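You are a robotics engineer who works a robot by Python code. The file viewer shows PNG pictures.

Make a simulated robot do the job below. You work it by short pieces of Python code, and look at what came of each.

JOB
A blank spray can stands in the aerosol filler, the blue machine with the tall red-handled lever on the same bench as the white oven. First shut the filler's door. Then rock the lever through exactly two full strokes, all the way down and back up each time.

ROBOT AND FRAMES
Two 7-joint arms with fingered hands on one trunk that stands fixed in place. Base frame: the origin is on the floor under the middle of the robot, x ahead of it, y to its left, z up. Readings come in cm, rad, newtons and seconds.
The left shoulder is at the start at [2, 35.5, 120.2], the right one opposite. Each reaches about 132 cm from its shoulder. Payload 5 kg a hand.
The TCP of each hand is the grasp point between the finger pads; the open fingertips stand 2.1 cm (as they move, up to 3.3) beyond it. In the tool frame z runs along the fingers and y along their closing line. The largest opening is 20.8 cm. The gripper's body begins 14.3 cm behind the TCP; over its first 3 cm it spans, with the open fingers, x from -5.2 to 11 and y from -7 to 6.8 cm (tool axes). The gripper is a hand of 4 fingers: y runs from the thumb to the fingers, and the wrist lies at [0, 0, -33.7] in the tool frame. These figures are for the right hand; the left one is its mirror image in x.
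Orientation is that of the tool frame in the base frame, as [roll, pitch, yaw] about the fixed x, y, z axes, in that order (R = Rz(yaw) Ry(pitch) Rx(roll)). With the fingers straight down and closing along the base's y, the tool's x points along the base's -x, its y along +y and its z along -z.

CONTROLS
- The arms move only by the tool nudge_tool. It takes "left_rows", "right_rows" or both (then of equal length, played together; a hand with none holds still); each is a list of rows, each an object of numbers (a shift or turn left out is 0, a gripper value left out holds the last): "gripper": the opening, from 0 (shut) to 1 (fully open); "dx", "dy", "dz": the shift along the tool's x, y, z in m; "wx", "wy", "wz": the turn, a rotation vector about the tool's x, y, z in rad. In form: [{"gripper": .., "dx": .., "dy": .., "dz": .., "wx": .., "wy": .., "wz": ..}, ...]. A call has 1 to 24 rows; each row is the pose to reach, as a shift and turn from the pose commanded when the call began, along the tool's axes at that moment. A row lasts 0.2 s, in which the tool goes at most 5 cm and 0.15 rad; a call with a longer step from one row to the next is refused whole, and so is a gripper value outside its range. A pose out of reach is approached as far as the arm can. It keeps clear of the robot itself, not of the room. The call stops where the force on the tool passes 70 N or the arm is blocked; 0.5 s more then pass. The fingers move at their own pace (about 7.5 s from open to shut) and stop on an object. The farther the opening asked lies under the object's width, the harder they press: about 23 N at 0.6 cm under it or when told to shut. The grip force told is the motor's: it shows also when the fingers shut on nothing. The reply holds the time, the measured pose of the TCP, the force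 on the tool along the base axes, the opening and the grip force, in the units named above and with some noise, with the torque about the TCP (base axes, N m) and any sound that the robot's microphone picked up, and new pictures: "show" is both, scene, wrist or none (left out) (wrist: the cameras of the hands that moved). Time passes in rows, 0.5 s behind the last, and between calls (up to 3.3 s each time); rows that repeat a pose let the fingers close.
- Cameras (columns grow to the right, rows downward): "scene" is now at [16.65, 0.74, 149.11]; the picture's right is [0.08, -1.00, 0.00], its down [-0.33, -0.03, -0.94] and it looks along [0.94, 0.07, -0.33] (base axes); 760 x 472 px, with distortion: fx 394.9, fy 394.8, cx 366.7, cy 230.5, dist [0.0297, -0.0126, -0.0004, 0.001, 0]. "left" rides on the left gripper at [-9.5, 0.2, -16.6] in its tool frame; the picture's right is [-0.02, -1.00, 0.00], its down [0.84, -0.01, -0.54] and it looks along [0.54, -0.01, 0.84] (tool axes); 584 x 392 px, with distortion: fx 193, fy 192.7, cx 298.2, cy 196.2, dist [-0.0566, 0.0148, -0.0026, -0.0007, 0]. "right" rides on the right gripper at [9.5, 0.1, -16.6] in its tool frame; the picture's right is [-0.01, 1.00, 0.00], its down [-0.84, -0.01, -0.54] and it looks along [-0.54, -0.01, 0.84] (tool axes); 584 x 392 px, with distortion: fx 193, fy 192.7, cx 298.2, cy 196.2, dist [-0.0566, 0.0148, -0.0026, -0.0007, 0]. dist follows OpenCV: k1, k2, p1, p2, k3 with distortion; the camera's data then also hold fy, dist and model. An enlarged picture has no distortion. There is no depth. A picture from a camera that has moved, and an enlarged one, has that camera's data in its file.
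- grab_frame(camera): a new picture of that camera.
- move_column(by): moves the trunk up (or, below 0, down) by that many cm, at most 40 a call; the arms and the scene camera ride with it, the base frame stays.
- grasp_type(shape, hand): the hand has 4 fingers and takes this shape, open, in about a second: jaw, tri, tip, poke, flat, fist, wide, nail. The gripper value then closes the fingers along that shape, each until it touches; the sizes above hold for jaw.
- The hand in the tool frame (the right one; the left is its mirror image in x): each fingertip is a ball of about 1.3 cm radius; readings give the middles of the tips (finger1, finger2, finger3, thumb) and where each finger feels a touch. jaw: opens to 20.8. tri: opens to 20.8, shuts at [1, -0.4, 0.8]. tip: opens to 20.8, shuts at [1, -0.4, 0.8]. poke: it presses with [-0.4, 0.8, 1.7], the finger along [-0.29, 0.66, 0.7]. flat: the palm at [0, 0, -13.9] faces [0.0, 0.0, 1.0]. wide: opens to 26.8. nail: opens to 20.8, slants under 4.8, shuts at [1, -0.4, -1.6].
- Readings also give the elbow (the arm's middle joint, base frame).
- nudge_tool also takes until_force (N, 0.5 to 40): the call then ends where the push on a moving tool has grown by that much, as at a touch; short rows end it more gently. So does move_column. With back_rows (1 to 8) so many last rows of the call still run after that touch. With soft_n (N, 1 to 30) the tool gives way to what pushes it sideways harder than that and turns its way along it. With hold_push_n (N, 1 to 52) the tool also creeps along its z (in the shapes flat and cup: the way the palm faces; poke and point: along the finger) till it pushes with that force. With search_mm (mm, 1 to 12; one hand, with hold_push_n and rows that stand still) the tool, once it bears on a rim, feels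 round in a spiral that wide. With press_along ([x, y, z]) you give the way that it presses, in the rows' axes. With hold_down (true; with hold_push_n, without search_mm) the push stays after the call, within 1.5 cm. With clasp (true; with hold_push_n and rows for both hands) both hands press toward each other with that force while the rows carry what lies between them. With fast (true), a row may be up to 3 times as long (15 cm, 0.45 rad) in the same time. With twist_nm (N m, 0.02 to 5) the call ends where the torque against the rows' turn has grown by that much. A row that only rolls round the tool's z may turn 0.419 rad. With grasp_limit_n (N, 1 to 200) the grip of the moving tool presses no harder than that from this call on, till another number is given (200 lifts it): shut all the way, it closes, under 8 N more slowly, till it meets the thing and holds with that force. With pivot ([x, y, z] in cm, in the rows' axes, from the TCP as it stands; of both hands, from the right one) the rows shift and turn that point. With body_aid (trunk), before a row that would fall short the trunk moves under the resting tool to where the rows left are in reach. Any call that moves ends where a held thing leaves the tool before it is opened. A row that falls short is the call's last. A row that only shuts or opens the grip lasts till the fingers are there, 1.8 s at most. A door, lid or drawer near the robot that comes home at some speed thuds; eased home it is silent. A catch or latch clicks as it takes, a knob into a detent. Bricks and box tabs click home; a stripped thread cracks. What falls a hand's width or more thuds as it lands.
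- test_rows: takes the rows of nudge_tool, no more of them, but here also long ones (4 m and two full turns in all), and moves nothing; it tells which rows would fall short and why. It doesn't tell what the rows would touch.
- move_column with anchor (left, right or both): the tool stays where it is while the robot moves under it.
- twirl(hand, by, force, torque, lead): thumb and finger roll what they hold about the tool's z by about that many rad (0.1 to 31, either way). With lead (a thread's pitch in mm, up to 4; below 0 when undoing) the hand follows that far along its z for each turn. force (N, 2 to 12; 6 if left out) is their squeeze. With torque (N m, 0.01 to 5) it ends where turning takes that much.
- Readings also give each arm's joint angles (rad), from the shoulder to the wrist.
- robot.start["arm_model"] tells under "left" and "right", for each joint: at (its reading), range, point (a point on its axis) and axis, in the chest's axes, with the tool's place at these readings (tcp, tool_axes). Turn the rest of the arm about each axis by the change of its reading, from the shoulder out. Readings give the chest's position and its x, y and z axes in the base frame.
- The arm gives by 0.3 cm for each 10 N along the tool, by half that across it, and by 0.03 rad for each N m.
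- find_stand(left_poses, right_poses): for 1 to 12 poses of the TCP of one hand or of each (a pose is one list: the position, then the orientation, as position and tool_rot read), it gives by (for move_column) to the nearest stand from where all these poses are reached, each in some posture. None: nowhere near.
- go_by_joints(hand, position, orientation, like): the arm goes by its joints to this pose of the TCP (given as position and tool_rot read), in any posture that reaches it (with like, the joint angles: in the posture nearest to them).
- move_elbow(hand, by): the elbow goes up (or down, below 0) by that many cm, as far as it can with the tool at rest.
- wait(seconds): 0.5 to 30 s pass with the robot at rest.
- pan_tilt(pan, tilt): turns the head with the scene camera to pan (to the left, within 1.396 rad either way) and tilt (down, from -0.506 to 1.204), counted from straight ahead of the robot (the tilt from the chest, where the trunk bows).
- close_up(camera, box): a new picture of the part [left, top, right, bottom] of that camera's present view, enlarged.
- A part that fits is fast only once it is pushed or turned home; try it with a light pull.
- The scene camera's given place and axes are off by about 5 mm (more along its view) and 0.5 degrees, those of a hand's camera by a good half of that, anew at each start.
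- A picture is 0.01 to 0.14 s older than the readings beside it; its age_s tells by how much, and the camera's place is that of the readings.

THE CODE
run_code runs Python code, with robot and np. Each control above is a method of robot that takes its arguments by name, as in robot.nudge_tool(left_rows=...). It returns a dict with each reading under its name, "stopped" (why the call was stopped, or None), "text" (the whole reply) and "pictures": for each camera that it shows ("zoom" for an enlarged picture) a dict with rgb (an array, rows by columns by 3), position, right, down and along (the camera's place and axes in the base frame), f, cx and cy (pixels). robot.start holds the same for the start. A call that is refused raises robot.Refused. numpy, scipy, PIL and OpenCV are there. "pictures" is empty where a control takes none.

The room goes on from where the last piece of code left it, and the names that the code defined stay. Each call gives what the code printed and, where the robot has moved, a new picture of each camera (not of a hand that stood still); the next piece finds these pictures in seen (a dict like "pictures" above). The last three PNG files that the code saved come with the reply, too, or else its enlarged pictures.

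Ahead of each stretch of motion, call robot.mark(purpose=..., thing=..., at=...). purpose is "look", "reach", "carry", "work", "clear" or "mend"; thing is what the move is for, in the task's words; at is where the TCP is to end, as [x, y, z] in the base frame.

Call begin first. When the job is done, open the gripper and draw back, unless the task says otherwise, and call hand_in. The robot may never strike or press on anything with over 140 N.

Request:
begin()

```text
The code runs in /workdir/runs/start0.
time_s: 0.0
left_position: [43.33, 17.37, 155.94]
left_tool_rot: [3.141, 0.002, 3.14]
left_contact_force: [-0.3, 0.0, -0.6]
left_torque: [0.02, 0.01, 0.0]
left_opening: 20.76
left_gripper_force: 0.1
left_shape: jaw
left_fingertips: [[-2.89, 11.68, 0.78], [2.96, 11.74, 0.82], [2.89, -11.7, 0.73], [-2.85, -11.72, 0.74]]
left_joint angles: [2.841, 0.351, -1.976, 1.29, -0.461, 2.011, -0.625]
left_elbow: [17.65, 49.7, 166.63]
right_position: [43.87, -16.49, 155.91]
right_tool_rot: [3.141, -0.001, -3.141]
right_contact_force: [0.1, -0.1, -0.5]
right_torque: [0.01, -0.02, 0.01]
right_opening: 20.78
right_gripper_force: 0.1
right_shape: jaw
right_fingertips: [[2.96, 11.64, 0.96], [-2.91, 11.64, 0.95], [-2.91, -11.6, 0.88], [2.84, -11.7, 0.81]]
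right_joint angles: [2.831, 0.333, -1.967, 1.272, -0.463, 2.011, 2.522]
right_elbow: [18.57, -49.01, 166.69]
trunk travel left (down, up): [-58.0, 4.1]
chest position: [0.07, 0.06, 120.15]
chest axes: [[1.0, 0.0, -0.0006], [0.0, 1.0, 0.0], [0.0006, 0.0, 1.0]]
head pan, tilt: [0.077, 0.337]
at 0 s; pictures: scene, right, left
```

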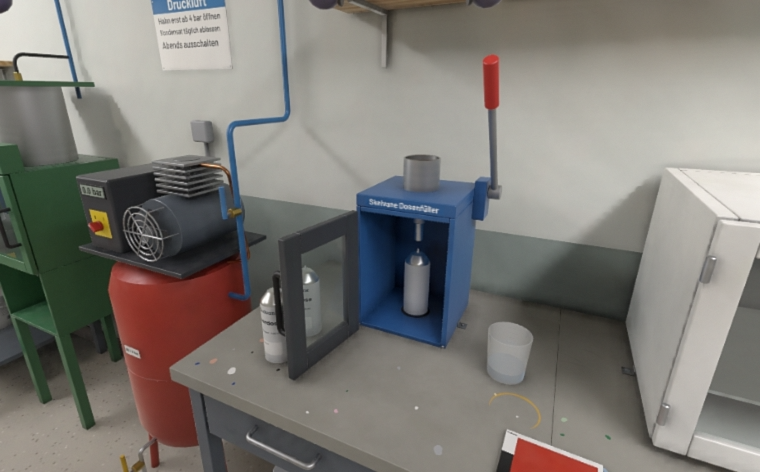

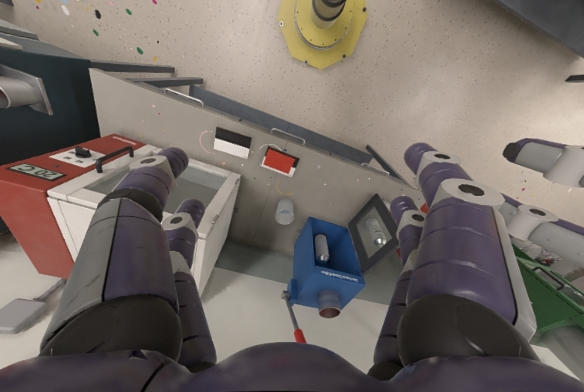

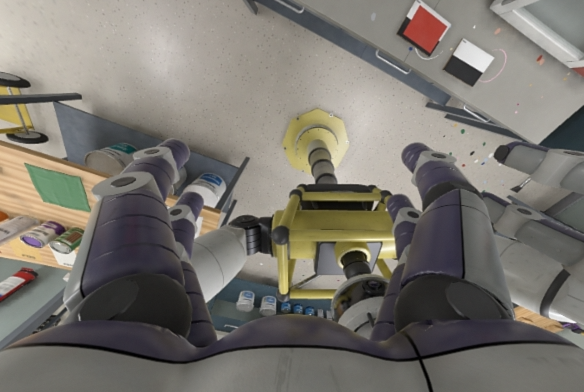

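```python
import json
s=robot.start
print(s.keys())
print(json.dumps(s['arm_model'],default=str)[:4000])
for k,p in s['pictures'].items():
    print(k,{a:b for a,b in p.items() if a!='rgb'})
from PIL import Image
r=robot.close_up(camera='scene',box=[250,170,490,390]); z1=r['pictures']['zoom']; print({a:b for a,b in z1.items() if a!='rgb'}, z1['rgb'].shape)
r=robot.close_up(camera='scene',box=[390,40,590,240]); z2=r['pictures']['zoom']
r=robot.close_up(camera='right',box=[260,180,420,350]); z3=r['pictures']['zoom']
print(r['text'])
```

```text
dict_keys(['stopped', 'text', 'time_s', 'left_position', 'left_tool_rot', 'left_contact_force', 'left_torque', 'left_opening', 'left_gripper_force', 'left_shape', 'left_fingertips', 'left_joint angles', 'left_elbow', 'right_position', 'right_tool_rot', 'right_contact_force', 'right_torque', 'right_opening', 'right_gripper_force', 'right_shape', 'right_fingertips', 'right_joint angles', 'right_elbow', 'trunk travel left (down, up)', 'chest position', 'chest axes', 'head pan, tilt', 'pictures', 'arm_model'])
{"left": {"at": [2.84157, 0.35029, -1.97641, 1.28893, -0.46059, 2.00992, -0.62448], "range": [[-1.15192, 2.96706], [-0.40143, 2.56563], [-2.56563, 2.56563], [0.03491, 2.51327], [-2.86234, 2.86234], [-2.00713, 2.00713], [-3.00197, 3.00197]], "point": [[2.0, 26.86, 0.0], [2.0, 35.53, 0.0], [6.25, 40.78, 13.72], [17.9, 49.81, 46.41], [26.36, 40.88, 55.85], [43.27, 17.42, 69.51], [43.29, 17.41, 64.01]], "axis": [[0.0, -1.0, 0.0], [-0.9553, 0.0, 0.2955], [-0.2776, -0.3431, -0.8973], [0.8378, 0.3706, -0.4009], [-0.5288, 0.7336, -0.4269], [0.8109, 0.5852, 0.0012], [-0.0021, 0.0008, 1.0]], "slides": [false, false, false, false, false, false, false], "tcp": [43.34, 17.39, 35.79], "tool_axes": [[-1.0, -0.0006, -0.0021], [-0.0006, 1.0, -0.0008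], [0.0021, -0.0008, -1.0]]}, "right": {"at": [2.83023, 0.33388, -1.96734, 1.27322, -0.46234, 2.00992, 2.5227], "range": [[-1.15192, 2.96706], [-0.40143, 2.56563], [-2.56563, 2.56563], [0.03491, 2.51327], [-2.86234, 2.86234], [-2.00713, 2.00713], [-3.00197, 3.00197]], "point": [[2.0, -26.86, 0.0], [2.0, -35.53, 0.0], [6.43, -40.54, 13.75], [18.47, -48.99, 46.46], [26.9, -40.01, 55.88], [43.69, -16.43, 69.49], [43.69, -16.43, 63.99]], "axis": [[0.0, -1.0, 0.0], [0.9519, 0.0, -0.3065], [0.2896, -0.3276, 0.8993], [-0.8393, 0.3648, 0.4031], [0.5249, 0.7371, 0.4256], [-0.8144, 0.5802, -0.0005], [0.0007, 0.0001, -1.0]], "slides": [false, false, false, false, false, false, false], "tcp": [43.71, -16.42, 35.78], "tool_axes": [[-1.0, 0.0001, -0.0007], [0.0001, 1.0, 0.0001], [0.0007, 0.0001, -1.0]]}}
scene {'position': array([ 16.65,   0.74, 149.11]), 'right': array([ 0.0764, -0.9971,  0.    ]), 'down': array([-0.3289, -0.0252, -0.944 ]), 'along': array([ 0.9413,  0.0721, -0.3298]), 'f': 394.9, 'cx': 366.7, 'cy': 230.5, 'fy': 394.8, 'dist': array([ 0.0297, -0.0126, -0.0004,  0.001 ,  0.    ]), 'model': 'radial', 'age_s': 0.114}
right {'position': array([ 34.11, -16.24, 172.66]), 'right': array([1.530e-02, 9.999e-01, 2.000e-04]), 'down': array([ 0.842 , -0.013 ,  0.5394]), 'along': array([ 0.5394, -0.0081, -0.8421]), 'f': 193.0, 'cx': 298.2, 'cy': 196.2, 'fy': 192.7, 'dist': array([-0.0566,  0.0148, -0.0026, -0.0007,  0.    ]), 'model': 'radial', 'age_s': 0.094}
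left {'position': array([ 52.75,  17.69, 172.57]), 'right': array([ 0.0153, -0.9999,  0.002 ]), 'down': array([-0.843 , -0.0118,  0.5379]), 'along': array([-0.5377, -0.0099, -0.8431]), 'f': 193.0, 'cx': 298.2, 'cy': 196.2, 'fy': 192.7, 'dist': array([-0.0566,  0.0148, -0.0026, -0.0007,  0.    ]), 'model': 'radial', 'age_s': 0.097}
{'position': array([ 16.65,   0.74, 149.11]), 'right': array([ 0.0764, -0.9971,  0.    ]), 'down': array([-0.3289, -0.0252, -0.944 ]), 'along': array([ 0.9413,  0.0721, -0.3298]), 'f': 851.1, 'cx': 373.0, 'cy': 130.1, 'age_s': 0.114} (473, 760, 3)
2.18 times; it has an f, cx and cy of its own
at 0 s; pictures: 002_zoom.png, 003_zoom.png, 004_zoom.png
```

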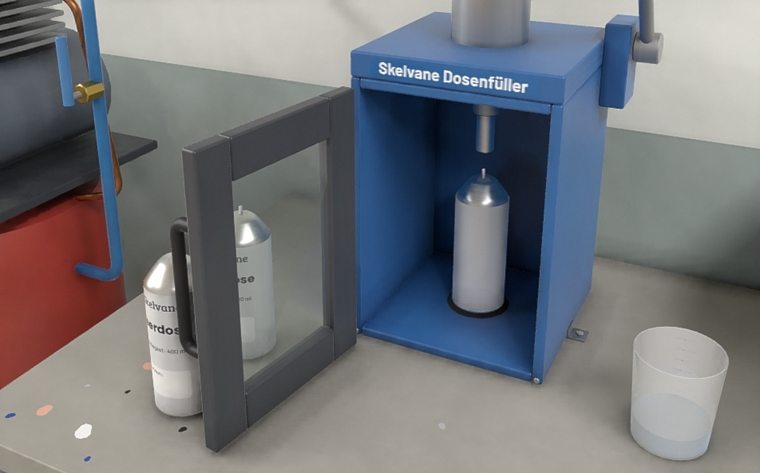

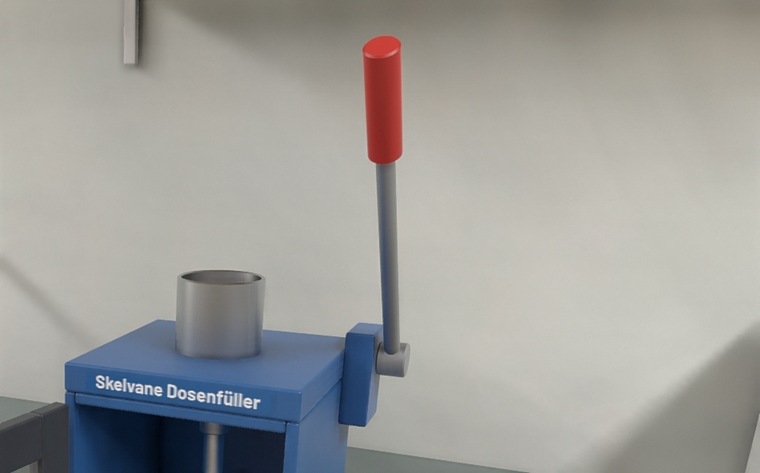

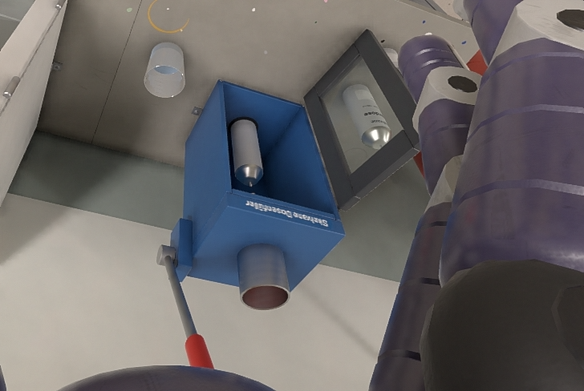

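```python
import cv2
from scipy.spatial.transform import Rotation as Rot
def ray(p,u,v):
    if 'dist' in p and p.get('dist') is not None:
        K=np.array([[p['f'],0,p['cx']],[0,p.get('fy',p['f']),p['cy']],[0,0,1]])
        x,y=cv2.undistortPoints(np.array([[[u,v]]],float),K,np.array(p['dist']))[0,0]
    else:
        x=(u-p['cx'])/p['f']; y=(v-p['cy'])/p['f']
    d=x*np.array(p['right'])+y*np.array(p['down'])+np.array(p['along'])
    return np.array(p['position'],float), d/np.linalg.norm(d)
def proj(p,X):
    d=np.array(X,float)-p['position']
    c=np.array([d@p['right'],d@p['down'],d@p['along']])
    if 'dist' in p and p.get('dist') is not None:
        K=np.array([[p['f'],0,p['cx']],[0,p.get('fy',p['f']),p['cy']],[0,0,1]])
        return cv2.projectPoints(c[None],np.zeros(3),np.zeros(3),K,np.array(p['dist']))[0][0,0]
    return np.array([p['f']*c[0]/c[2]+p['cx'],p['f']*c[1]/c[2]+p['cy']])
def tri(*obs):
    A=np.zeros((3,3));b=np.zeros(3);rs=[]
    for p,u,v in obs:
        o,d=ray(p,u,v);M=np.eye(3)-np.outer(d,d);A+=M;b+=M@o;rs.append((o,M))
    X=np.linalg.solve(A,b)
    return X.round(2),[round(float(np.linalg.norm(M@(X-o))),2) for o,M in rs]
def onz(p,u,v,z):
    o,d=ray(p,u,v);return (o+d*(z-o[2])/d[2]).round(2)
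np.set_printoptions(suppress=True,precision=3)
za=robot.close_up(camera='scene',box=[255,200,375,390])['pictures']['zoom']
zb=robot.close_up(camera='right',box=[330,185,410,285])['pictures']['zoom']
zc=robot.close_up(camera='right',box=[265,255,375,350])['pictures']['zoom']
pts={'door free top outer':((183,149),(420,148)),'box FR bottom':((537,384),(219,80)),'box FR top':((564,82),(226,222)),'box FL top':((351,52),(345,234)),'box BL top':((435,12),(297,287)),'can tip':((484,171),(251,188)),'door bottom free':((216,453),(367,29))}
for k,(a,b) in pts.items(): print(k,tri((z1,*a),(z3,*b)))
```

```text
door free top outer (array([ 93.68,  24.77, 119.2 ]), [0.81, 0.81])
box FR bottom (array([100.44, -11.44,  89.59]), [0.31, 0.31])
box FR top (array([106.4 , -12.24, 124.24]), [0.94, 0.94])
box FL top (array([107.93,  10.38, 126.37]), [0.26, 0.26])
box BL top (array([120.97,   1.83, 128.79]), [0.97, 0.97])
can tip (array([116.05,  -5.04, 109.58]), [0.59, 0.59])
door bottom free (array([85.49, 22.16, 90.32]), [0.35, 0.35])
at 0 s; pictures: 005_zoom.png, 006_zoom.png, 007_zoom.png
```

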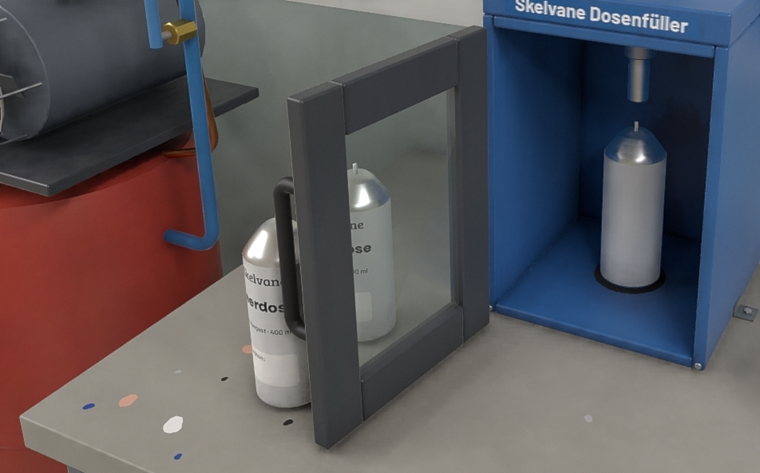

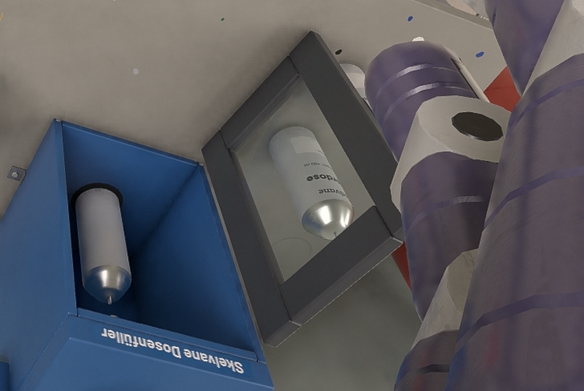

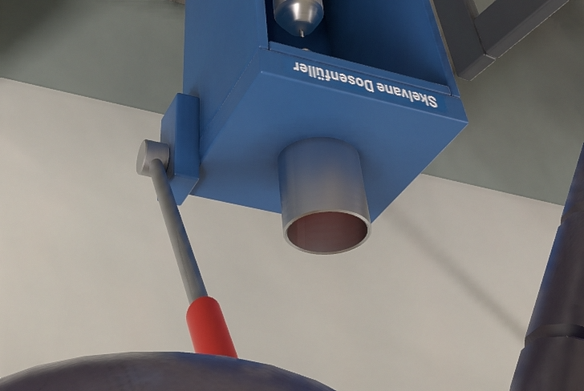

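```python
pts={'door bot free inner':((za,329,449),(zb,311,31)),
'door hinge top inner':((za,485,27),(zb,266,344)),
'door hinge bot inner':((za,490,322),(zb,202,149)),
'box FR bot':((za,703,371),(zb,55,119)),
'screw FR':((za,698,366),(zb,58,121)),
'box FR top':((z2,302,394),(zc,262,70)),
'box FL top':((z2,65,364),(zc,467,122)),
'can tip':((za,637,122),(zb,110,304)),
'can2 tip':((za,354,164),(zb,336,236)),
'red bottom':((z2,385,159),(zc,203,307)),
'hub top':((z2,392,350),(zc,156,166)),
'door top joint free inner':((za,344,85),(zb,393,239)),
'door top joint hinge inner':((za,458,40),(zb,291,321)),
'door bot joint hinge inner':((za,464,343),(zb,220,130)),
'door bot joint free inner':((za,363,422),(zb,289,56)),
}
for k,o in pts.items(): print(k,tri(*o))
zd=robot.close_up(camera='scene',box=[450,160,530,235])['pictures']['zoom']
ze=robot.close_up(camera='scene',box=[450,45,530,125])['pictures']['zoom']
zf=robot.close_up(camera='right',box=[270,280,330,345])['pictures']['zoom']
```

```text
door bot free inner (array([85.3 , 21.92, 90.62]), [0.37, 0.37])
door hinge top inner (array([105.2 ,  10.01, 123.1 ]), [0.32, 0.32])
door hinge bot inner (array([104.86,   9.82,  91.26]), [0.44, 0.44])
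box FR bot (array([ 99.89, -11.62,  90.03]), [0.49, 0.49])
screw FR (array([ 99.91, -11.16,  90.52]), [0.43, 0.43])
box FR top (array([ 99.04, -11.72, 126.27]), [0.38, 0.38])
box FL top (array([108.44,  10.45, 126.22]), [0.26, 0.26])
can tip (array([115.01,  -5.08, 110.07]), [0.43, 0.43])
can2 tip (array([104.13,  22.84, 108.94]), [0.12, 0.12])
red bottom (array([100.74, -17.49, 146.27]), [0.22, 0.22])
hub top (array([115.28, -23.14, 126.73]), [0.43, 0.43])
door top joint free inner (array([ 89.28,  19.73, 122.76]), [0.34, 0.34])
door top joint hinge inner (array([101.58,  12.12, 122.89]), [0.32, 0.32])
door bot joint hinge inner (array([101.9 ,  12.19,  90.59]), [0.43, 0.43])
door bot joint free inner (array([89.4 , 19.87, 90.33]), [0.4, 0.4])
at 0 s; pictures: 008_zoom.png, 009_zoom.png, 010_zoom.png
```

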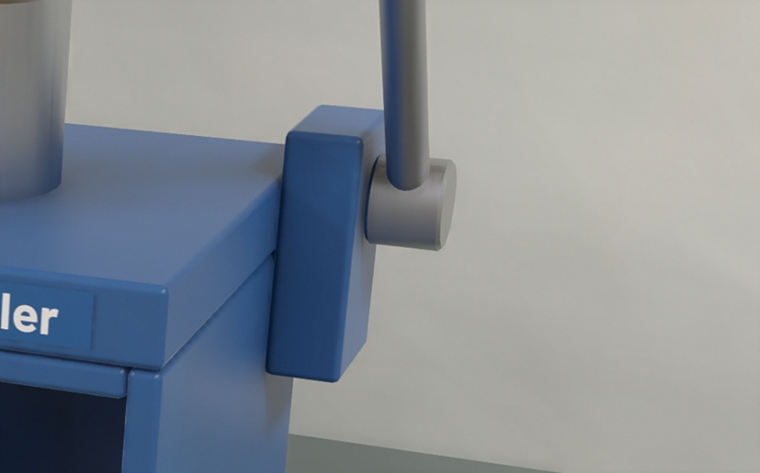

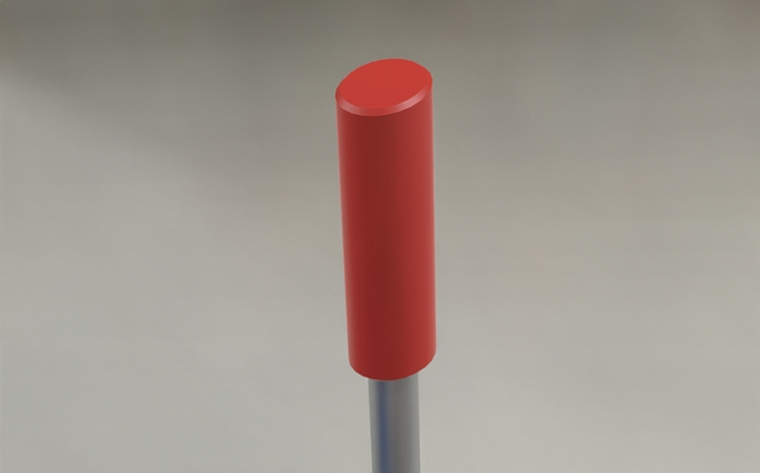

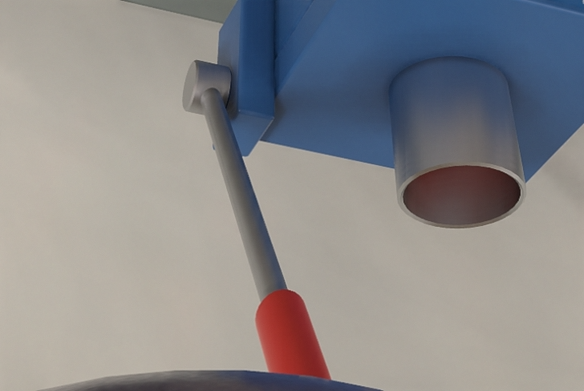

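```python
S0=robot.start['pictures']['scene']; R0=robot.start['pictures']['right']
for k,uv in {'oven FL bot':(652,447),'oven BL bot':(626,325),'cup bot':(506,375),'can1 bot':(277,357),'can2 bot':(309,331),'bench corner':(170,368),'bench front':(400,470),'bench back1':(472,290),'bench back2':(622,321)}.items(): print(k,onz(S0,*uv,90))
zg=robot.close_up(camera='scene',box=[560,140,760,472])['pictures']['zoom']
zh=robot.close_up(camera='right',box=[170,130,310,300])['pictures']['zoom']
zi=robot.close_up(camera='scene',box=[300,0,640,100])['pictures']['zoom']
```

```text
oven FL bot [ 74.26 -44.99  90.  ]
oven BL bot [114.21 -61.25  90.  ]
cup bot [ 91.18 -24.38  90.  ]
can1 bot [93.34 27.88 90.  ]
can2 bot [104.49  22.65  90.  ]
bench corner [87.8  50.88 90.  ]
bench front [66.03 -0.97 90.  ]
bench back1 [130.96 -23.91  90.  ]
bench back2 [116.17 -61.23  90.  ]
at 0 s; pictures: 011_zoom.png, 012_zoom.png, 013_zoom.png
```

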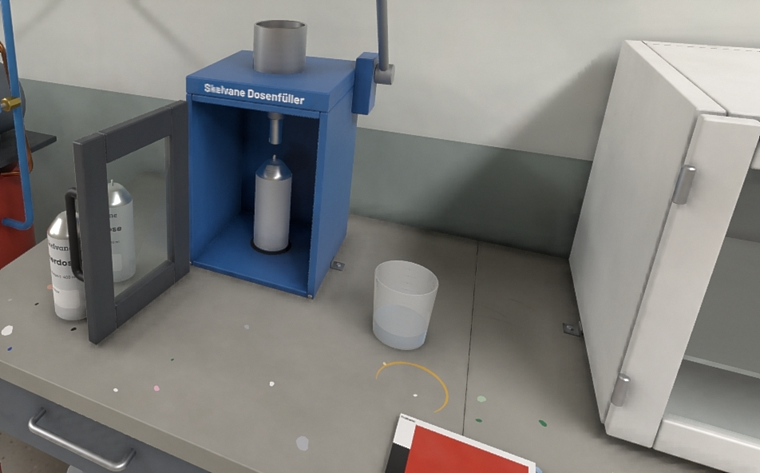

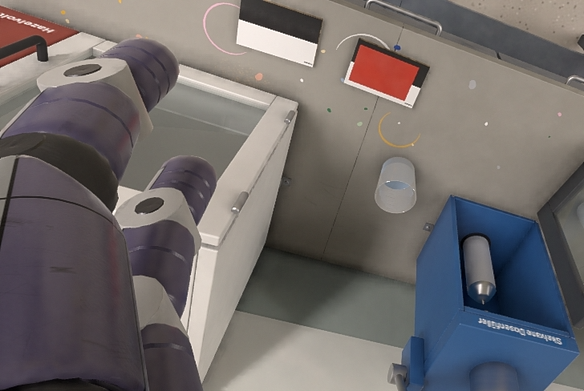

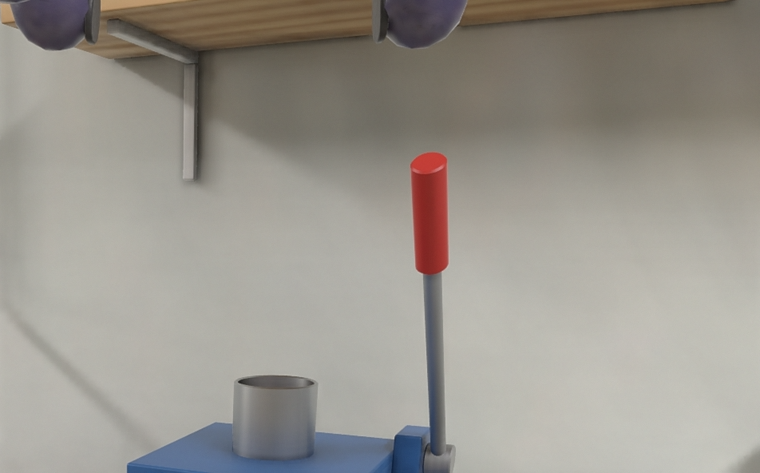

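```python
yaw=np.radians(22.5)
F=np.array([-np.cos(yaw),np.sin(yaw),0]); A=np.array([np.sin(yaw),np.cos(yaw),0]); UP=np.array([0,0,1.])
O=np.array([99.5,-11.7,0])
def mf(X): X=np.array(X)-O; return np.array([X@F,X@A,X[2]]).round(2)
def onpl(p,u,v,P,n):
    o,d=ray(p,u,v); return o+d*((np.array(P)-o)@n)/(d@n)
w=onpl(zi,110,58,O-34.5*F,F); print('shelf wall',w,mf(w)); print('shelf front',mf(onz(zi,3,22,w[2])))
print('oven top',mf(onpl(zg,702,115,O-40.4*A,A)))
for k,(p,u,v) in {'red top':(ze,384,86),'red bot':(ze,392,354),'hub':(zd,408,203)}.items(): print(k,mf(onpl(p,u,v,O-4.5*A,A)))
print(tri((ze,392,354),(zf,280,312)), tri((zd,447,205),(zf,189,85)))
H=O+24*A+2.6*F
def dd(th): return np.array([np.cos(th),np.sin(th),0])
def dn(th): return np.array([np.sin(th),-np.cos(th),0])
th0=np.radians(148.7)
for k,uv in {'handle top':(283,178),'handle bot':(297,338),'door top outer':(288,97)}.items():
    for r_ in (21.3,23.3):
        X=onpl(za,*uv,H+r_*dd(th0),dd(th0)); print(k,r_,X,(X-H)@dn(th0))
def Rof(rpy): return Rot.from_euler('xyz',rpy).as_matrix()
def rpy(R): return Rot.from_matrix(R).as_euler('xyz')
def mkrows(p0,R0_,poses,grip=None):
    rows=[]
    for i,(p,R) in enumerate(poses):
        d=R0_.T@(np.array(p)-p0)/100; w=Rot.from_matrix(R0_.T@R).as_rotvec()
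        row=dict(dx=float(d[0]),dy=float(d[1]),dz=float(d[2]),wx=float(w[0]),wy=float(w[1]),wz=float(w[2]))
        if grip is not None: row['gripper']=float(grip[i] if hasattr(grip,'__len__') else grip)
        rows.append(row)
    return rows
def steps(p0,R0_,poses):
    L=[(p0,R0_)]+list(poses)
    return max(np.linalg.norm(b[0]-a[0]) for a,b in zip(L,L[1:])), max(np.linalg.norm(Rot.from_matrix(a[1].T@b[1]).as_rotvec()) for a,b in zip(L,L[1:]))
def slerp(Ra,Rb,s): return Ra@Rot.from_rotvec(s*Rot.from_matrix(Ra.T@Rb).as_rotvec()).as_matrix()
def bez(P,s):
    P=[np.array(p,float) for p in P]
    while len(P)>1: P=[a*(1-s)+b*s for a,b in zip(P,P[1:])]
    return P[0]
def ease(n,k=0.25):
    t=(np.arange(n)+0.5)/n; v=np.minimum(1,np.minimum(t,1-t)/k+0.15); return np.cumsum(v)/v.sum()
def Rhp(head,pitch):
    h,p=np.radians(head),np.radians(pitch)
    z=np.array([np.cos(h)*np.cos(p),np.sin(h)*np.cos(p),-np.sin(p)]); y=np.array([-np.sin(h),np.cos(h),0]); return np.c_[np.cross(y,z),y,z]
def pose(r,h): return np.array(r[h+'_position'],float),Rof(r[h+'_tool_rot'])
TIP=np.array([-2.9,0,0.8])
pL,RL=pose(robot.start,'left')
R1=Rhp(-70,35); tip1=H+15*dd(th0)+8*dn(th0)+127*UP; p1=tip1-R1@TIP
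print(tip1,p1)
posesL=[(bez([pL,[72,33,146],p1],s),slerp(RL,R1,s)) for s in ease(24)]
print(steps(pL,RL,posesL))
print(robot.test_rows(left_rows=mkrows(pL,RL,posesL,0))['text'])
def doorpose(thd,r=15,n=2.0,z=121):
    th=np.radians(thd); s=np.clip((thd-148.7)/(247.5-148.7),0,1)
    R=Rhp(-75+s*(52.5),35); return H+r*dd(th)+n*dn(th)+z*UP-R@TIP,R
print(robot.test_rows(left_rows=mkrows(pL,RL,posesL[3::4]+[doorpose(t) for t in np.linspace(148.7,250,12)],0))['text'])
```

```text
shelf wall [148.388  16.174 171.02 ] [-34.5   44.46 171.02]
shelf front [-10.7   44.51 171.02]
oven top [ 10.44 -40.4  131.71]
red top [ -0.43  -4.5  154.68]
red bot [ -6.3   -4.5  146.51]
hub [-22.31  -4.5  124.78]
(array([100.6 , -17.45, 146.69]), [0.18, 0.18]) (array([115.46, -24.87, 125.6 ]), [0.35, 0.35])
handle top 21.3 [ 89.697  25.19  114.023] 3.1084683340195
handle top 23.3 [ 86.759  24.206 115.435] 0.7412776816862247
handle bot 21.3 [89.648 25.108 98.5  ] 3.0129017509853186
handle bot 23.3 [ 86.711  24.128 100.536] 0.6495557783034082
door top outer 21.3 [ 88.965  23.986 121.53 ] 1.6992595144480005
door top outer 23.3 [ 86.056  23.051 122.639] -0.6112381359897552
[ 97.622  26.097 127.   ] [ 96.829  28.275 125.083]
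(np.float64(3.3306658734283503), np.float64(0.07692355388957603))
every row is in reach
left fingertips at the last pose, as now bent (base frame): [[108.6, 30.2, 127.0], [107.5, 33.3, 122.2], [85.5, 25.3, 122.3], [86.7, 22.2, 127.0]]
every row is in reach
left fingertips at the last pose, as now bent (base frame): [[103.8, 9.0, 121.0], [100.7, 10.2, 116.3], [91.8, -11.4, 116.3], [94.9, -12.7, 121.1]]
at 0 s; pictures: scene
```

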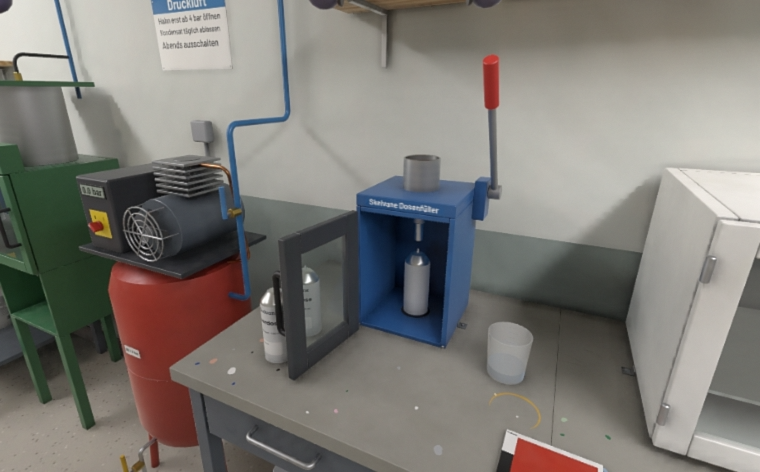

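```python
tip1=H+15*dd(th0)+8*dn(th0)+128*UP; R1=Rhp(-72,35); p1=tip1-R1@TIP
posesL=[(bez([pL,[74,35,148],p1],s),slerp(RL,R1,s)) for s in ease(24)]
robot.mark(purpose='reach',thing="filler's door",at=p1.tolist())
r=robot.nudge_tool(left_rows=mkrows(pL,RL,posesL,0))
print(r['text']); print(p1,rpy(R1))
```

```text
time_s: 5.3
left_position: [96.86, 28.51, 126.03]
left_tool_rot: [-3.138, 0.961, 1.891]
left_contact_force: [-0.6, -0.2, -0.2]
left_torque: [0.04, 0.02, 0.03]
left_opening: 6.9
left_gripper_force: 0.0
left_shape: jaw
left_fingertips: [[-2.84, 4.64, 0.78], [2.93, 4.57, 0.91], [2.9, -4.6, 0.91], [-2.9, -4.98, 0.88]]
left_joint angles: [1.878, 0.63, -1.625, 0.876, -0.656, 1.285, -2.583]
left_elbow: [43.4, 62.66, 133.08]
right_position: [43.89, -16.49, 155.91]
right_tool_rot: [3.141, -0.001, -3.141]
right_contact_force: [-0.5, -0.9, 0.1]
right_torque: [0.03, 0.0, -0.01]
right_opening: 20.78
right_gripper_force: 0.1
right_shape: jaw
right_fingertips: [[2.96, 11.64, 0.96], [-2.91, 11.64, 0.95], [-2.91, -11.6, 0.88], [2.84, -11.7, 0.81]]
right_joint angles: [2.831, 0.333, -1.967, 1.272, -0.463, 2.011, 2.522]
right_elbow: [18.67, -49.23, 166.54]
left joints allow a turn about the tool's z of: [0.524, -5.934]
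trunk travel left (down, up): [-58.0, 4.1]
chest position: [0.08, 0.05, 120.11]
chest axes: [[1.0, 0.0001, -0.0007], [-0.0001, 1.0, 0.0001], [0.0007, -0.0001, 1.0]]
head pan, tilt: [0.077, 0.337]
[ 96.905  28.302 126.083] [3.142 0.96  1.885]
at 5 s; pictures: scene, left
```

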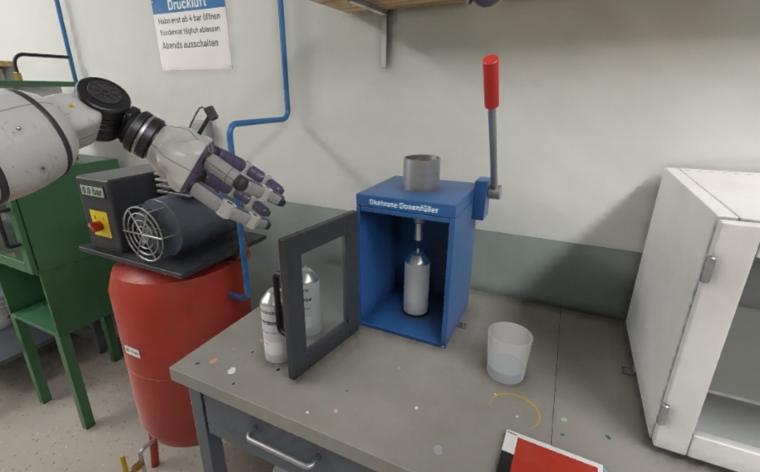

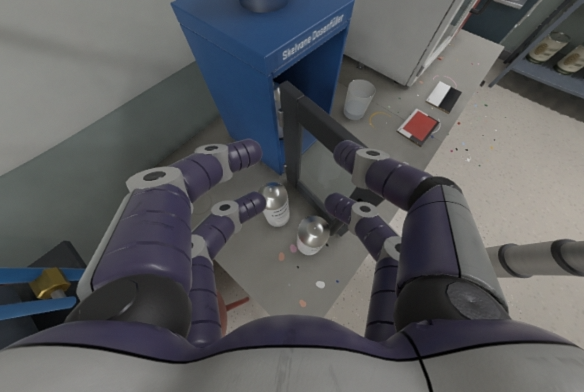

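```python
r=robot.close_up(camera='left',box=[230,10,390,130]); la=r['pictures']['zoom']
r=robot.close_up(camera='left',box=[230,120,420,270]); lb=r['pictures']['zoom']
r=robot.close_up(camera='scene',box=[160,120,380,270]); sa=r['pictures']['zoom']
print(r['text'])
```

```text
3.16 times; it has an f, cx and cy of its own
at 7 s; pictures: 019_zoom.png, 020_zoom.png, 021_zoom.png
```

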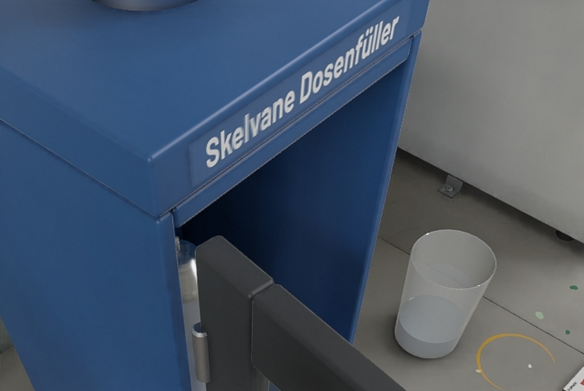

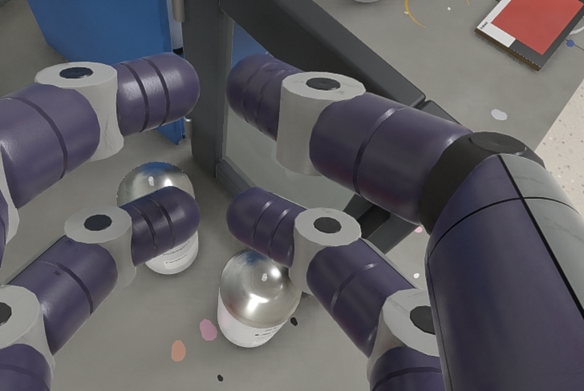

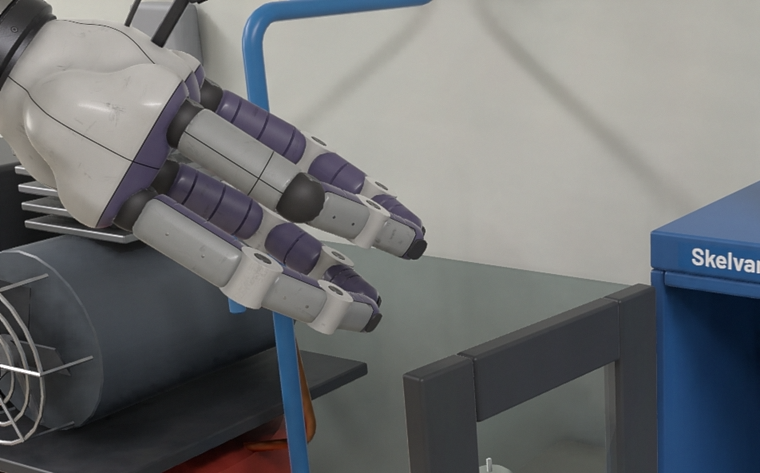

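```python
pts={'box FL top':((la,149,159),(z2,65,364)),
'door hinge top inner':((la,219,236),(za,485,27)),
'door hinge top outer':((la,195,248),(za,471,26)),
'door joint inner':((la,274,282),(za,458,40)),
'door joint outer':((la,251,295),(za,443,37)),
'door free joint inner':((lb,429,99),(za,344,85)),
'FR lid bottom':((la,421,32),(zd,163,369)),
'can2 tip':((lb,151,179),(za,354,164)),
}
for k,o in pts.items(): X,e=tri(*o); print(k,X,e,mf(X))
pL,RL=np.array([96.86,28.51,126.03]),Rof([-3.138,0.961,1.891])
for k,o in {'dist joint':((lb,323,81),(sa,375,205)),'dist joint low':((lb,324,224),(sa,339,291)),'mid joint low':((lb,421,318),(sa,263,259)),'dist joint L':((lb,76,73),(sa,384,188))}.items():
    X,e=tri(*o); print(k,RL.T@(X-pL),e)
for a_ in (23,23.5,24,24.5): print(a_,mf(onpl(la,200,327,O+a_*A,A)),mf(onpl(la,203,380,O+a_*A,A)))
```

```text
box FL top [108.21  10.31 125.94] [0.2, 0.2] [  0.38  23.67 125.94]
door hinge top inner [105.08   9.88 122.73] [0.25, 0.25] [  3.1   22.07 122.73]
door hinge top outer [105.85  11.23 122.68] [0.13, 0.13] [  2.91  23.61 122.68]
door joint inner [101.45  11.95 122.59] [0.18, 0.18] [  7.25  22.6  122.59]
door joint outer [102.14  13.37 122.69] [0.1, 0.1] [  7.15  24.17 122.69]
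door free joint inner [ 88.79  19.45 122.65] [0.14, 0.14] [ 21.82  24.68 122.65]
FR lid bottom [ 99.53 -11.98 122.9 ] [0.43, 0.43] [ -0.13  -0.25 122.9 ]
can2 tip [104.29  22.88 108.73] [0.11, 0.11] [  8.81  33.78 108.73]
dist joint [-4.639 -3.017 -2.237] [0.06, 0.06]
dist joint low [ 1.279 -3.967 -1.415] [0.06, 0.06]
mid joint low [ 1.196 -5.959 -6.492] [0.11, 0.11]
dist joint L [-4.556  4.706 -1.423] [0.14, 0.14]
23 [  2.13  23.   116.63] [  1.97  23.   112.08]
23.5 [  2.66  23.5  117.32] [  2.51  23.5  112.88]
24 [  3.2   24.   118.01] [  3.05  24.   113.69]
24.5 [  3.74  24.5  118.7 ] [  3.59  24.5  114.49]
at 7 s; pictures: none, as the robot has not moved
```

```python
H=O+23.5*A+2.6*F; th0d=149.5; thc=247.5
def doorpose(thd,r=16,n=1.6,z=120.5):
    th=np.radians(thd); s=np.clip((thd-165)/(thc-165),0,1)
    R=Rhp(-72+s*(49.5),35); return H+r*dd(th)+n*dn(th)+z*UP-R@TIP,R
# dense path: curve down to the door, then the arc
pa,Ra=doorpose(th0d); pb,_=doorpose(th0d,n=6.5)
dense=[(bez([p1,pb,pa],s),R1) for s in np.linspace(0,1,40)]+[doorpose(t) for t in np.linspace(th0d+1,238,90)]
def resample(dense,ss):
    P=np.array([d[0] for d in dense]); L=np.r_[0,np.cumsum(np.linalg.norm(np.diff(P,axis=0),axis=1))]; out=[]
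    for s in ss:
        x=np.interp(s*L[-1],L,np.arange(len(L))); i=min(int(x),len(L)-2); f=x-i
        out.append((P[i]*(1-f)+P[i+1]*f,slerp(dense[i][1],dense[i+1][1],f)))
    return out
ps=resample(dense,ease(24,0.15)); print(steps(p1,R1,ps))
rows=mkrows(p1,R1,ps,0); t=robot.test_rows(left_rows=rows)['text']; print(t)
if t.startswith('every row'):
    robot.mark(purpose='work',thing="filler's door",at=doorpose(thc)[0].tolist())
    r=robot.nudge_tool(left_rows=rows); print(r['text']); print(ps[-1][0])
    pc,Rc=ps[-1]
```

```text
(np.float64(1.7198059700541986), np.float64(0.06258454674451693))
every row is in reach
left fingertips at the last pose, as now bent (base frame): [[97.2, -0.2, 120.5], [94.3, 1.4, 115.7], [92.7, -1.5, 115.7], [95.7, -3.0, 120.5]]
time_s: 12.5
left_position: [94.21, -0.37, 118.63]
left_tool_rot: [-3.134, 0.96, 2.657]
left_contact_force: [-1.5, -0.1, 0.7]
left_torque: [-0.01, -0.03, 0.02]
left_opening: 0.0
left_gripper_force: 3.1
left_shape: jaw
left_fingertips: [[-2.83, 1.2, 0.83], [2.87, 1.21, 0.82], [2.84, -1.09, 0.77], [-2.92, -0.95, 0.74]]
left_joint angles: [2.257, 0.314, -2.183, 1.592, -1.74, 0.52, -0.51]
left_elbow: [41.53, 48.71, 149.73]
right_position: [43.9, -16.5, 155.9]
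right_tool_rot: [3.141, -0.001, -3.141]
right_contact_force: [0.2, 0.5, 0.3]
right_torque: [0.01, 0.06, -0.02]
right_opening: 20.78
right_gripper_force: 0.0
right_shape: jaw
right_fingertips: [[2.96, 11.64, 0.96], [-2.91, 11.64, 0.95], [-2.91, -11.6, 0.88], [2.84, -11.7, 0.81]]
right_joint angles: [2.829, 0.333, -1.967, 1.271, -0.463, 2.012, 2.522]
right_elbow: [18.5, -49.13, 166.63]
left joints allow a turn about the tool's z of: [2.443, -3.665]
trunk travel left (down, up): [-58.0, 4.1]
chest position: [0.07, 0.01, 120.13]
chest axes: [[1.0, 0.0, -0.0008], [0.0, 1.0, 0.0], [0.0008, 0.0, 1.0]]
head pan, tilt: [0.077, 0.337]
[ 94.212  -0.619 118.583]
at 13 s; pictures: scene, left
```

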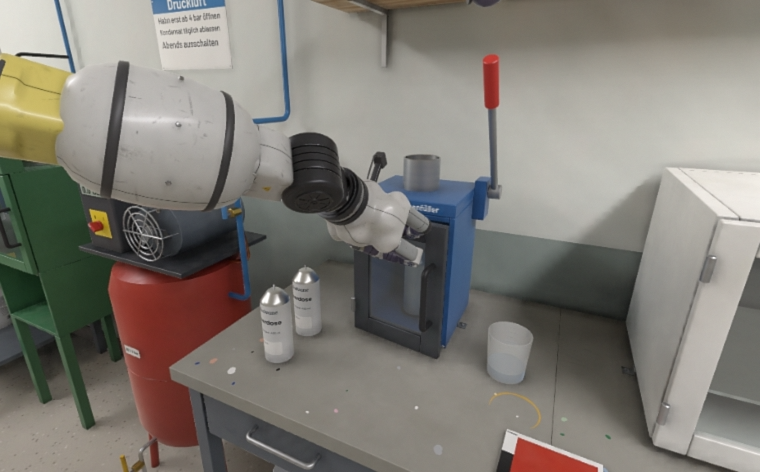

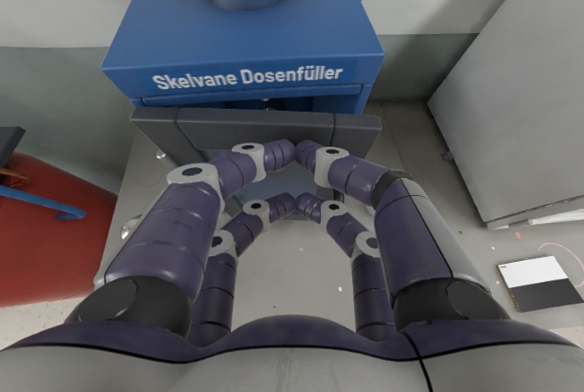

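```python
pe,Re=doorpose(thc)
ps=[doorpose(t) for t in np.linspace(238,thc,7)[1:]]+[(pe-F*d,Re) for d in np.arange(0.3,2.5,0.3)]
r=robot.nudge_tool(left_rows=mkrows(pc,Rc,ps,0),until_force=12); print(r['text'])
p,R=pose(r,'left'); print(mf(p+R@TIP))
```

```text
time_s: 14.5
left_position: [96.13, -2.05, 118.46]
left_tool_rot: [-3.136, 0.962, 2.752]
left_contact_force: [-3.7, 1.1, -1.1]
left_torque: [0.0, -0.01, 0.07]
left_opening: 0.0
left_gripper_force: 23.0
left_shape: jaw
left_fingertips: [[-2.87, 1.13, 0.72], [2.83, 0.96, 0.73], [2.94, -0.92, 0.73], [-2.81, -0.92, 0.7]]
left_joint angles: [2.248, 0.239, -2.183, 1.532, -1.784, 0.593, -0.382]
left_elbow: [42.68, 44.71, 149.92]
right_position: [43.84, -16.52, 155.92]
right_tool_rot: [3.141, -0.001, -3.141]
right_contact_force: [-0.3, 0.5, 0.5]
right_torque: [0.01, 0.0, 0.05]
right_opening: 20.78
right_gripper_force: 0.1
right_shape: jaw
right_fingertips: [[2.96, 11.64, 0.96], [-2.91, 11.64, 0.95], [-2.91, -11.6, 0.88], [2.84, -11.7, 0.81]]
right_joint angles: [2.831, 0.333, -1.967, 1.271, -0.463, 2.012, 2.522]
right_elbow: [18.41, -49.13, 166.52]
left joints allow a turn about the tool's z of: [2.618, -4.189]
trunk travel left (down, up): [-57.9, 4.2]
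chest position: [0.03, 0.0, 120.13]
chest axes: [[1.0, 0.0, -0.0005], [0.0, 1.0, 0.0001], [0.0005, -0.0001, 1.0]]
head pan, tilt: [0.077, 0.337]
heard: click
stopped in row 7 (left hand): the force on the tool changed by as much as was asked; the commanded pose now lies on the row's line, as far along as the tool got
[  4.49   7.63 120.38]
at 14 s; pictures: scene, left
```

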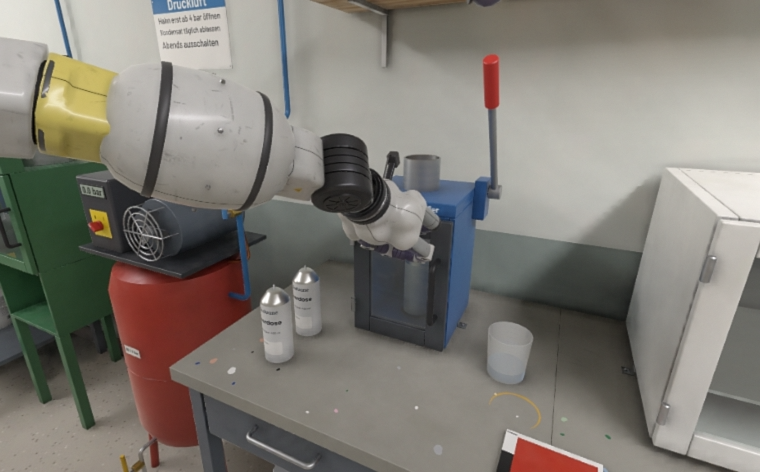

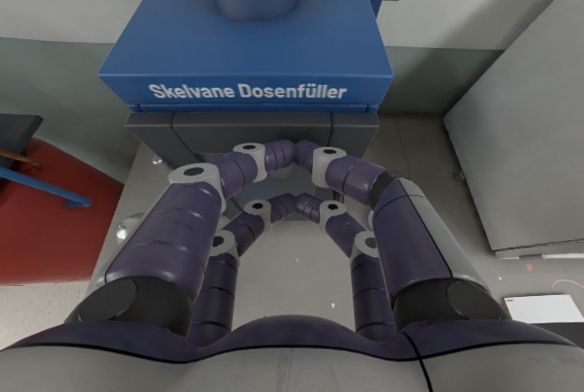

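```python
rD=r
lc=robot.close_up(camera='left',box=[90,0,420,160])['pictures']['zoom']
sb=robot.close_up(camera='scene',box=[340,200,500,370])['pictures']['zoom']
```

```text
at 14 s; pictures: 027_zoom.png, 028_zoom.png
```

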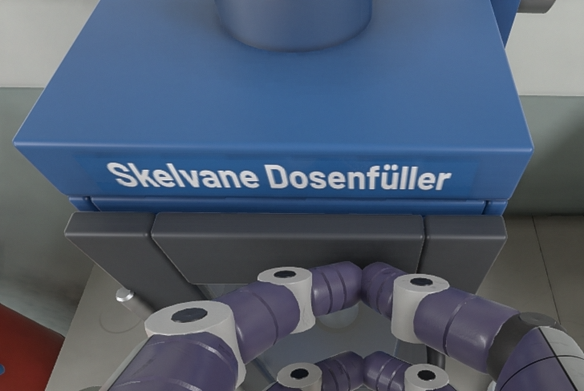

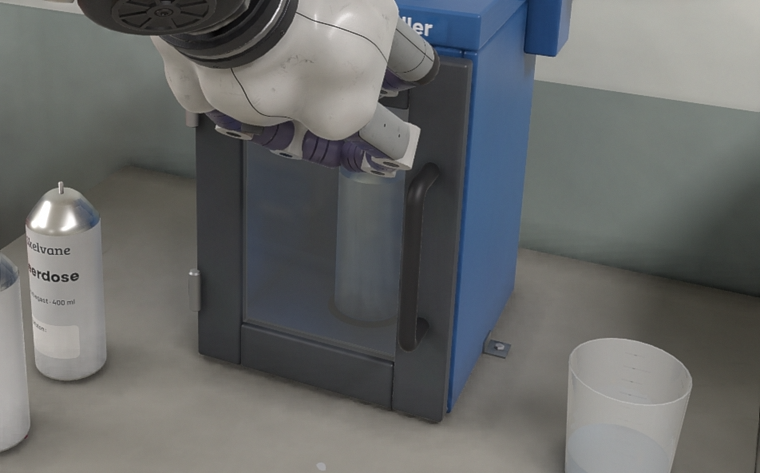

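```python
pL,RL=pose(rD,'left')
R2=Rhp(-45,10); p2=np.array([66,33,143.])
ss=ease(20)
ps=[(bez([pL,pL+F*20+UP*6,p2],s),slerp(RL,R2,s**1.5)) for s in ss]
g=[0 if s<0.15 else 1 for s in ss]
rows=mkrows(pL,RL,ps,g); print(steps(pL,RL,ps)); t=robot.test_rows(left_rows=rows)['text']; print(t)
if t.startswith('every row'):
    robot.mark(purpose='clear',thing="filler's door",at=p2.tolist())
    r=robot.nudge_tool(left_rows=rows); print(r['text']); rLast=r
```

```text
(np.float64(3.8904152225154665), np.float64(0.0486468496213102))
every row is in reach
left fingertips at the last pose, as now bent (base frame): [[67.6, 32.7, 146.0], [66.8, 33.4, 140.3], [65.4, 32.0, 140.3], [66.2, 31.4, 146.0]]
time_s: 19.0
left_position: [65.9, 32.81, 143.44]
left_tool_rot: [3.118, 1.392, 2.341]
left_contact_force: [-0.2, 0.0, 0.6]
left_torque: [-0.03, -0.04, -0.01]
left_opening: 20.77
left_gripper_force: 0.1
left_shape: jaw
left_fingertips: [[-2.83, 11.59, 0.79], [2.92, 11.6, 0.85], [2.94, -11.76, 0.93], [-2.88, -11.73, 0.78]]
left_joint angles: [2.513, 1.386, -1.916, 2.136, -1.169, 0.572, -1.51]
left_elbow: [10.19, 84.65, 129.85]
right_position: [43.89, -16.49, 155.91]
right_tool_rot: [3.141, -0.001, -3.141]
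right_contact_force: [0.2, 0.6, -0.4]
right_torque: [-0.01, 0.03, 0.02]
right_opening: 20.78
right_gripper_force: 0.1
right_shape: jaw
right_fingertips: [[2.96, 11.64, 0.96], [-2.91, 11.64, 0.95], [-2.91, -11.6, 0.88], [2.84, -11.7, 0.81]]
right_joint angles: [2.829, 0.333, -1.967, 1.269, -0.463, 2.012, 2.522]
right_elbow: [18.66, -49.11, 166.55]
left joints allow a turn about the tool's z of: [1.396, -4.538]
trunk travel left (down, up): [-57.9, 4.2]
chest position: [0.07, 0.01, 120.08]
chest axes: [[1.0, 0.0, -0.0008], [0.0, 1.0, 0.0], [0.0008, 0.0, 1.0]]
head pan, tilt: [0.077, 0.337]
at 19 s; pictures: scene, left
```

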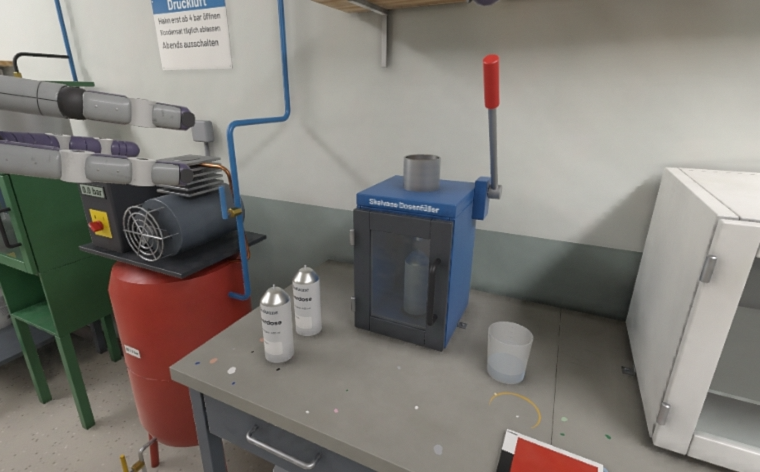

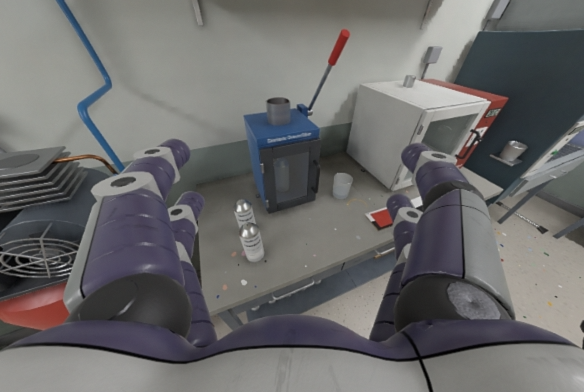

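```python
ld=robot.close_up(camera='left',box=[305,20,365,75])['pictures']['zoom']
le=robot.close_up(camera='left',box=[280,85,335,135])['pictures']['zoom']
lf=robot.close_up(camera='left',box=[230,70,470,220])['pictures']['zoom']
for p in (ld,le,lf): print({a:b for a,b in p.items() if a!='rgb'})
```

```text
{'position': array([ 55.62,  43.26, 155.58]), 'right': array([-0.7  , -0.714,  0.01 ]), 'down': array([-0.49 ,  0.471, -0.733]), 'along': array([ 0.519, -0.518, -0.68 ]), 'f': 1267.7, 'cx': 40.4, 'cy': 1201.2, 'age_s': 0.112}
{'position': array([ 55.62,  43.26, 155.58]), 'right': array([-0.7  , -0.714,  0.01 ]), 'down': array([-0.49 ,  0.471, -0.733]), 'along': array([ 0.519, -0.518, -0.68 ]), 'f': 1466.8, 'cx': 219.5, 'cy': 858.9, 'age_s': 0.112}
{'position': array([ 55.62,  43.26, 155.58]), 'right': array([-0.7  , -0.714,  0.01 ]), 'down': array([-0.49 ,  0.471, -0.733]), 'along': array([ 0.519, -0.518, -0.68 ]), 'f': 450.4, 'cx': 162.7, 'cy': 320.0, 'age_s': 0.112}
at 19 s; pictures: 032_zoom.png, 033_zoom.png, 034_zoom.png
```

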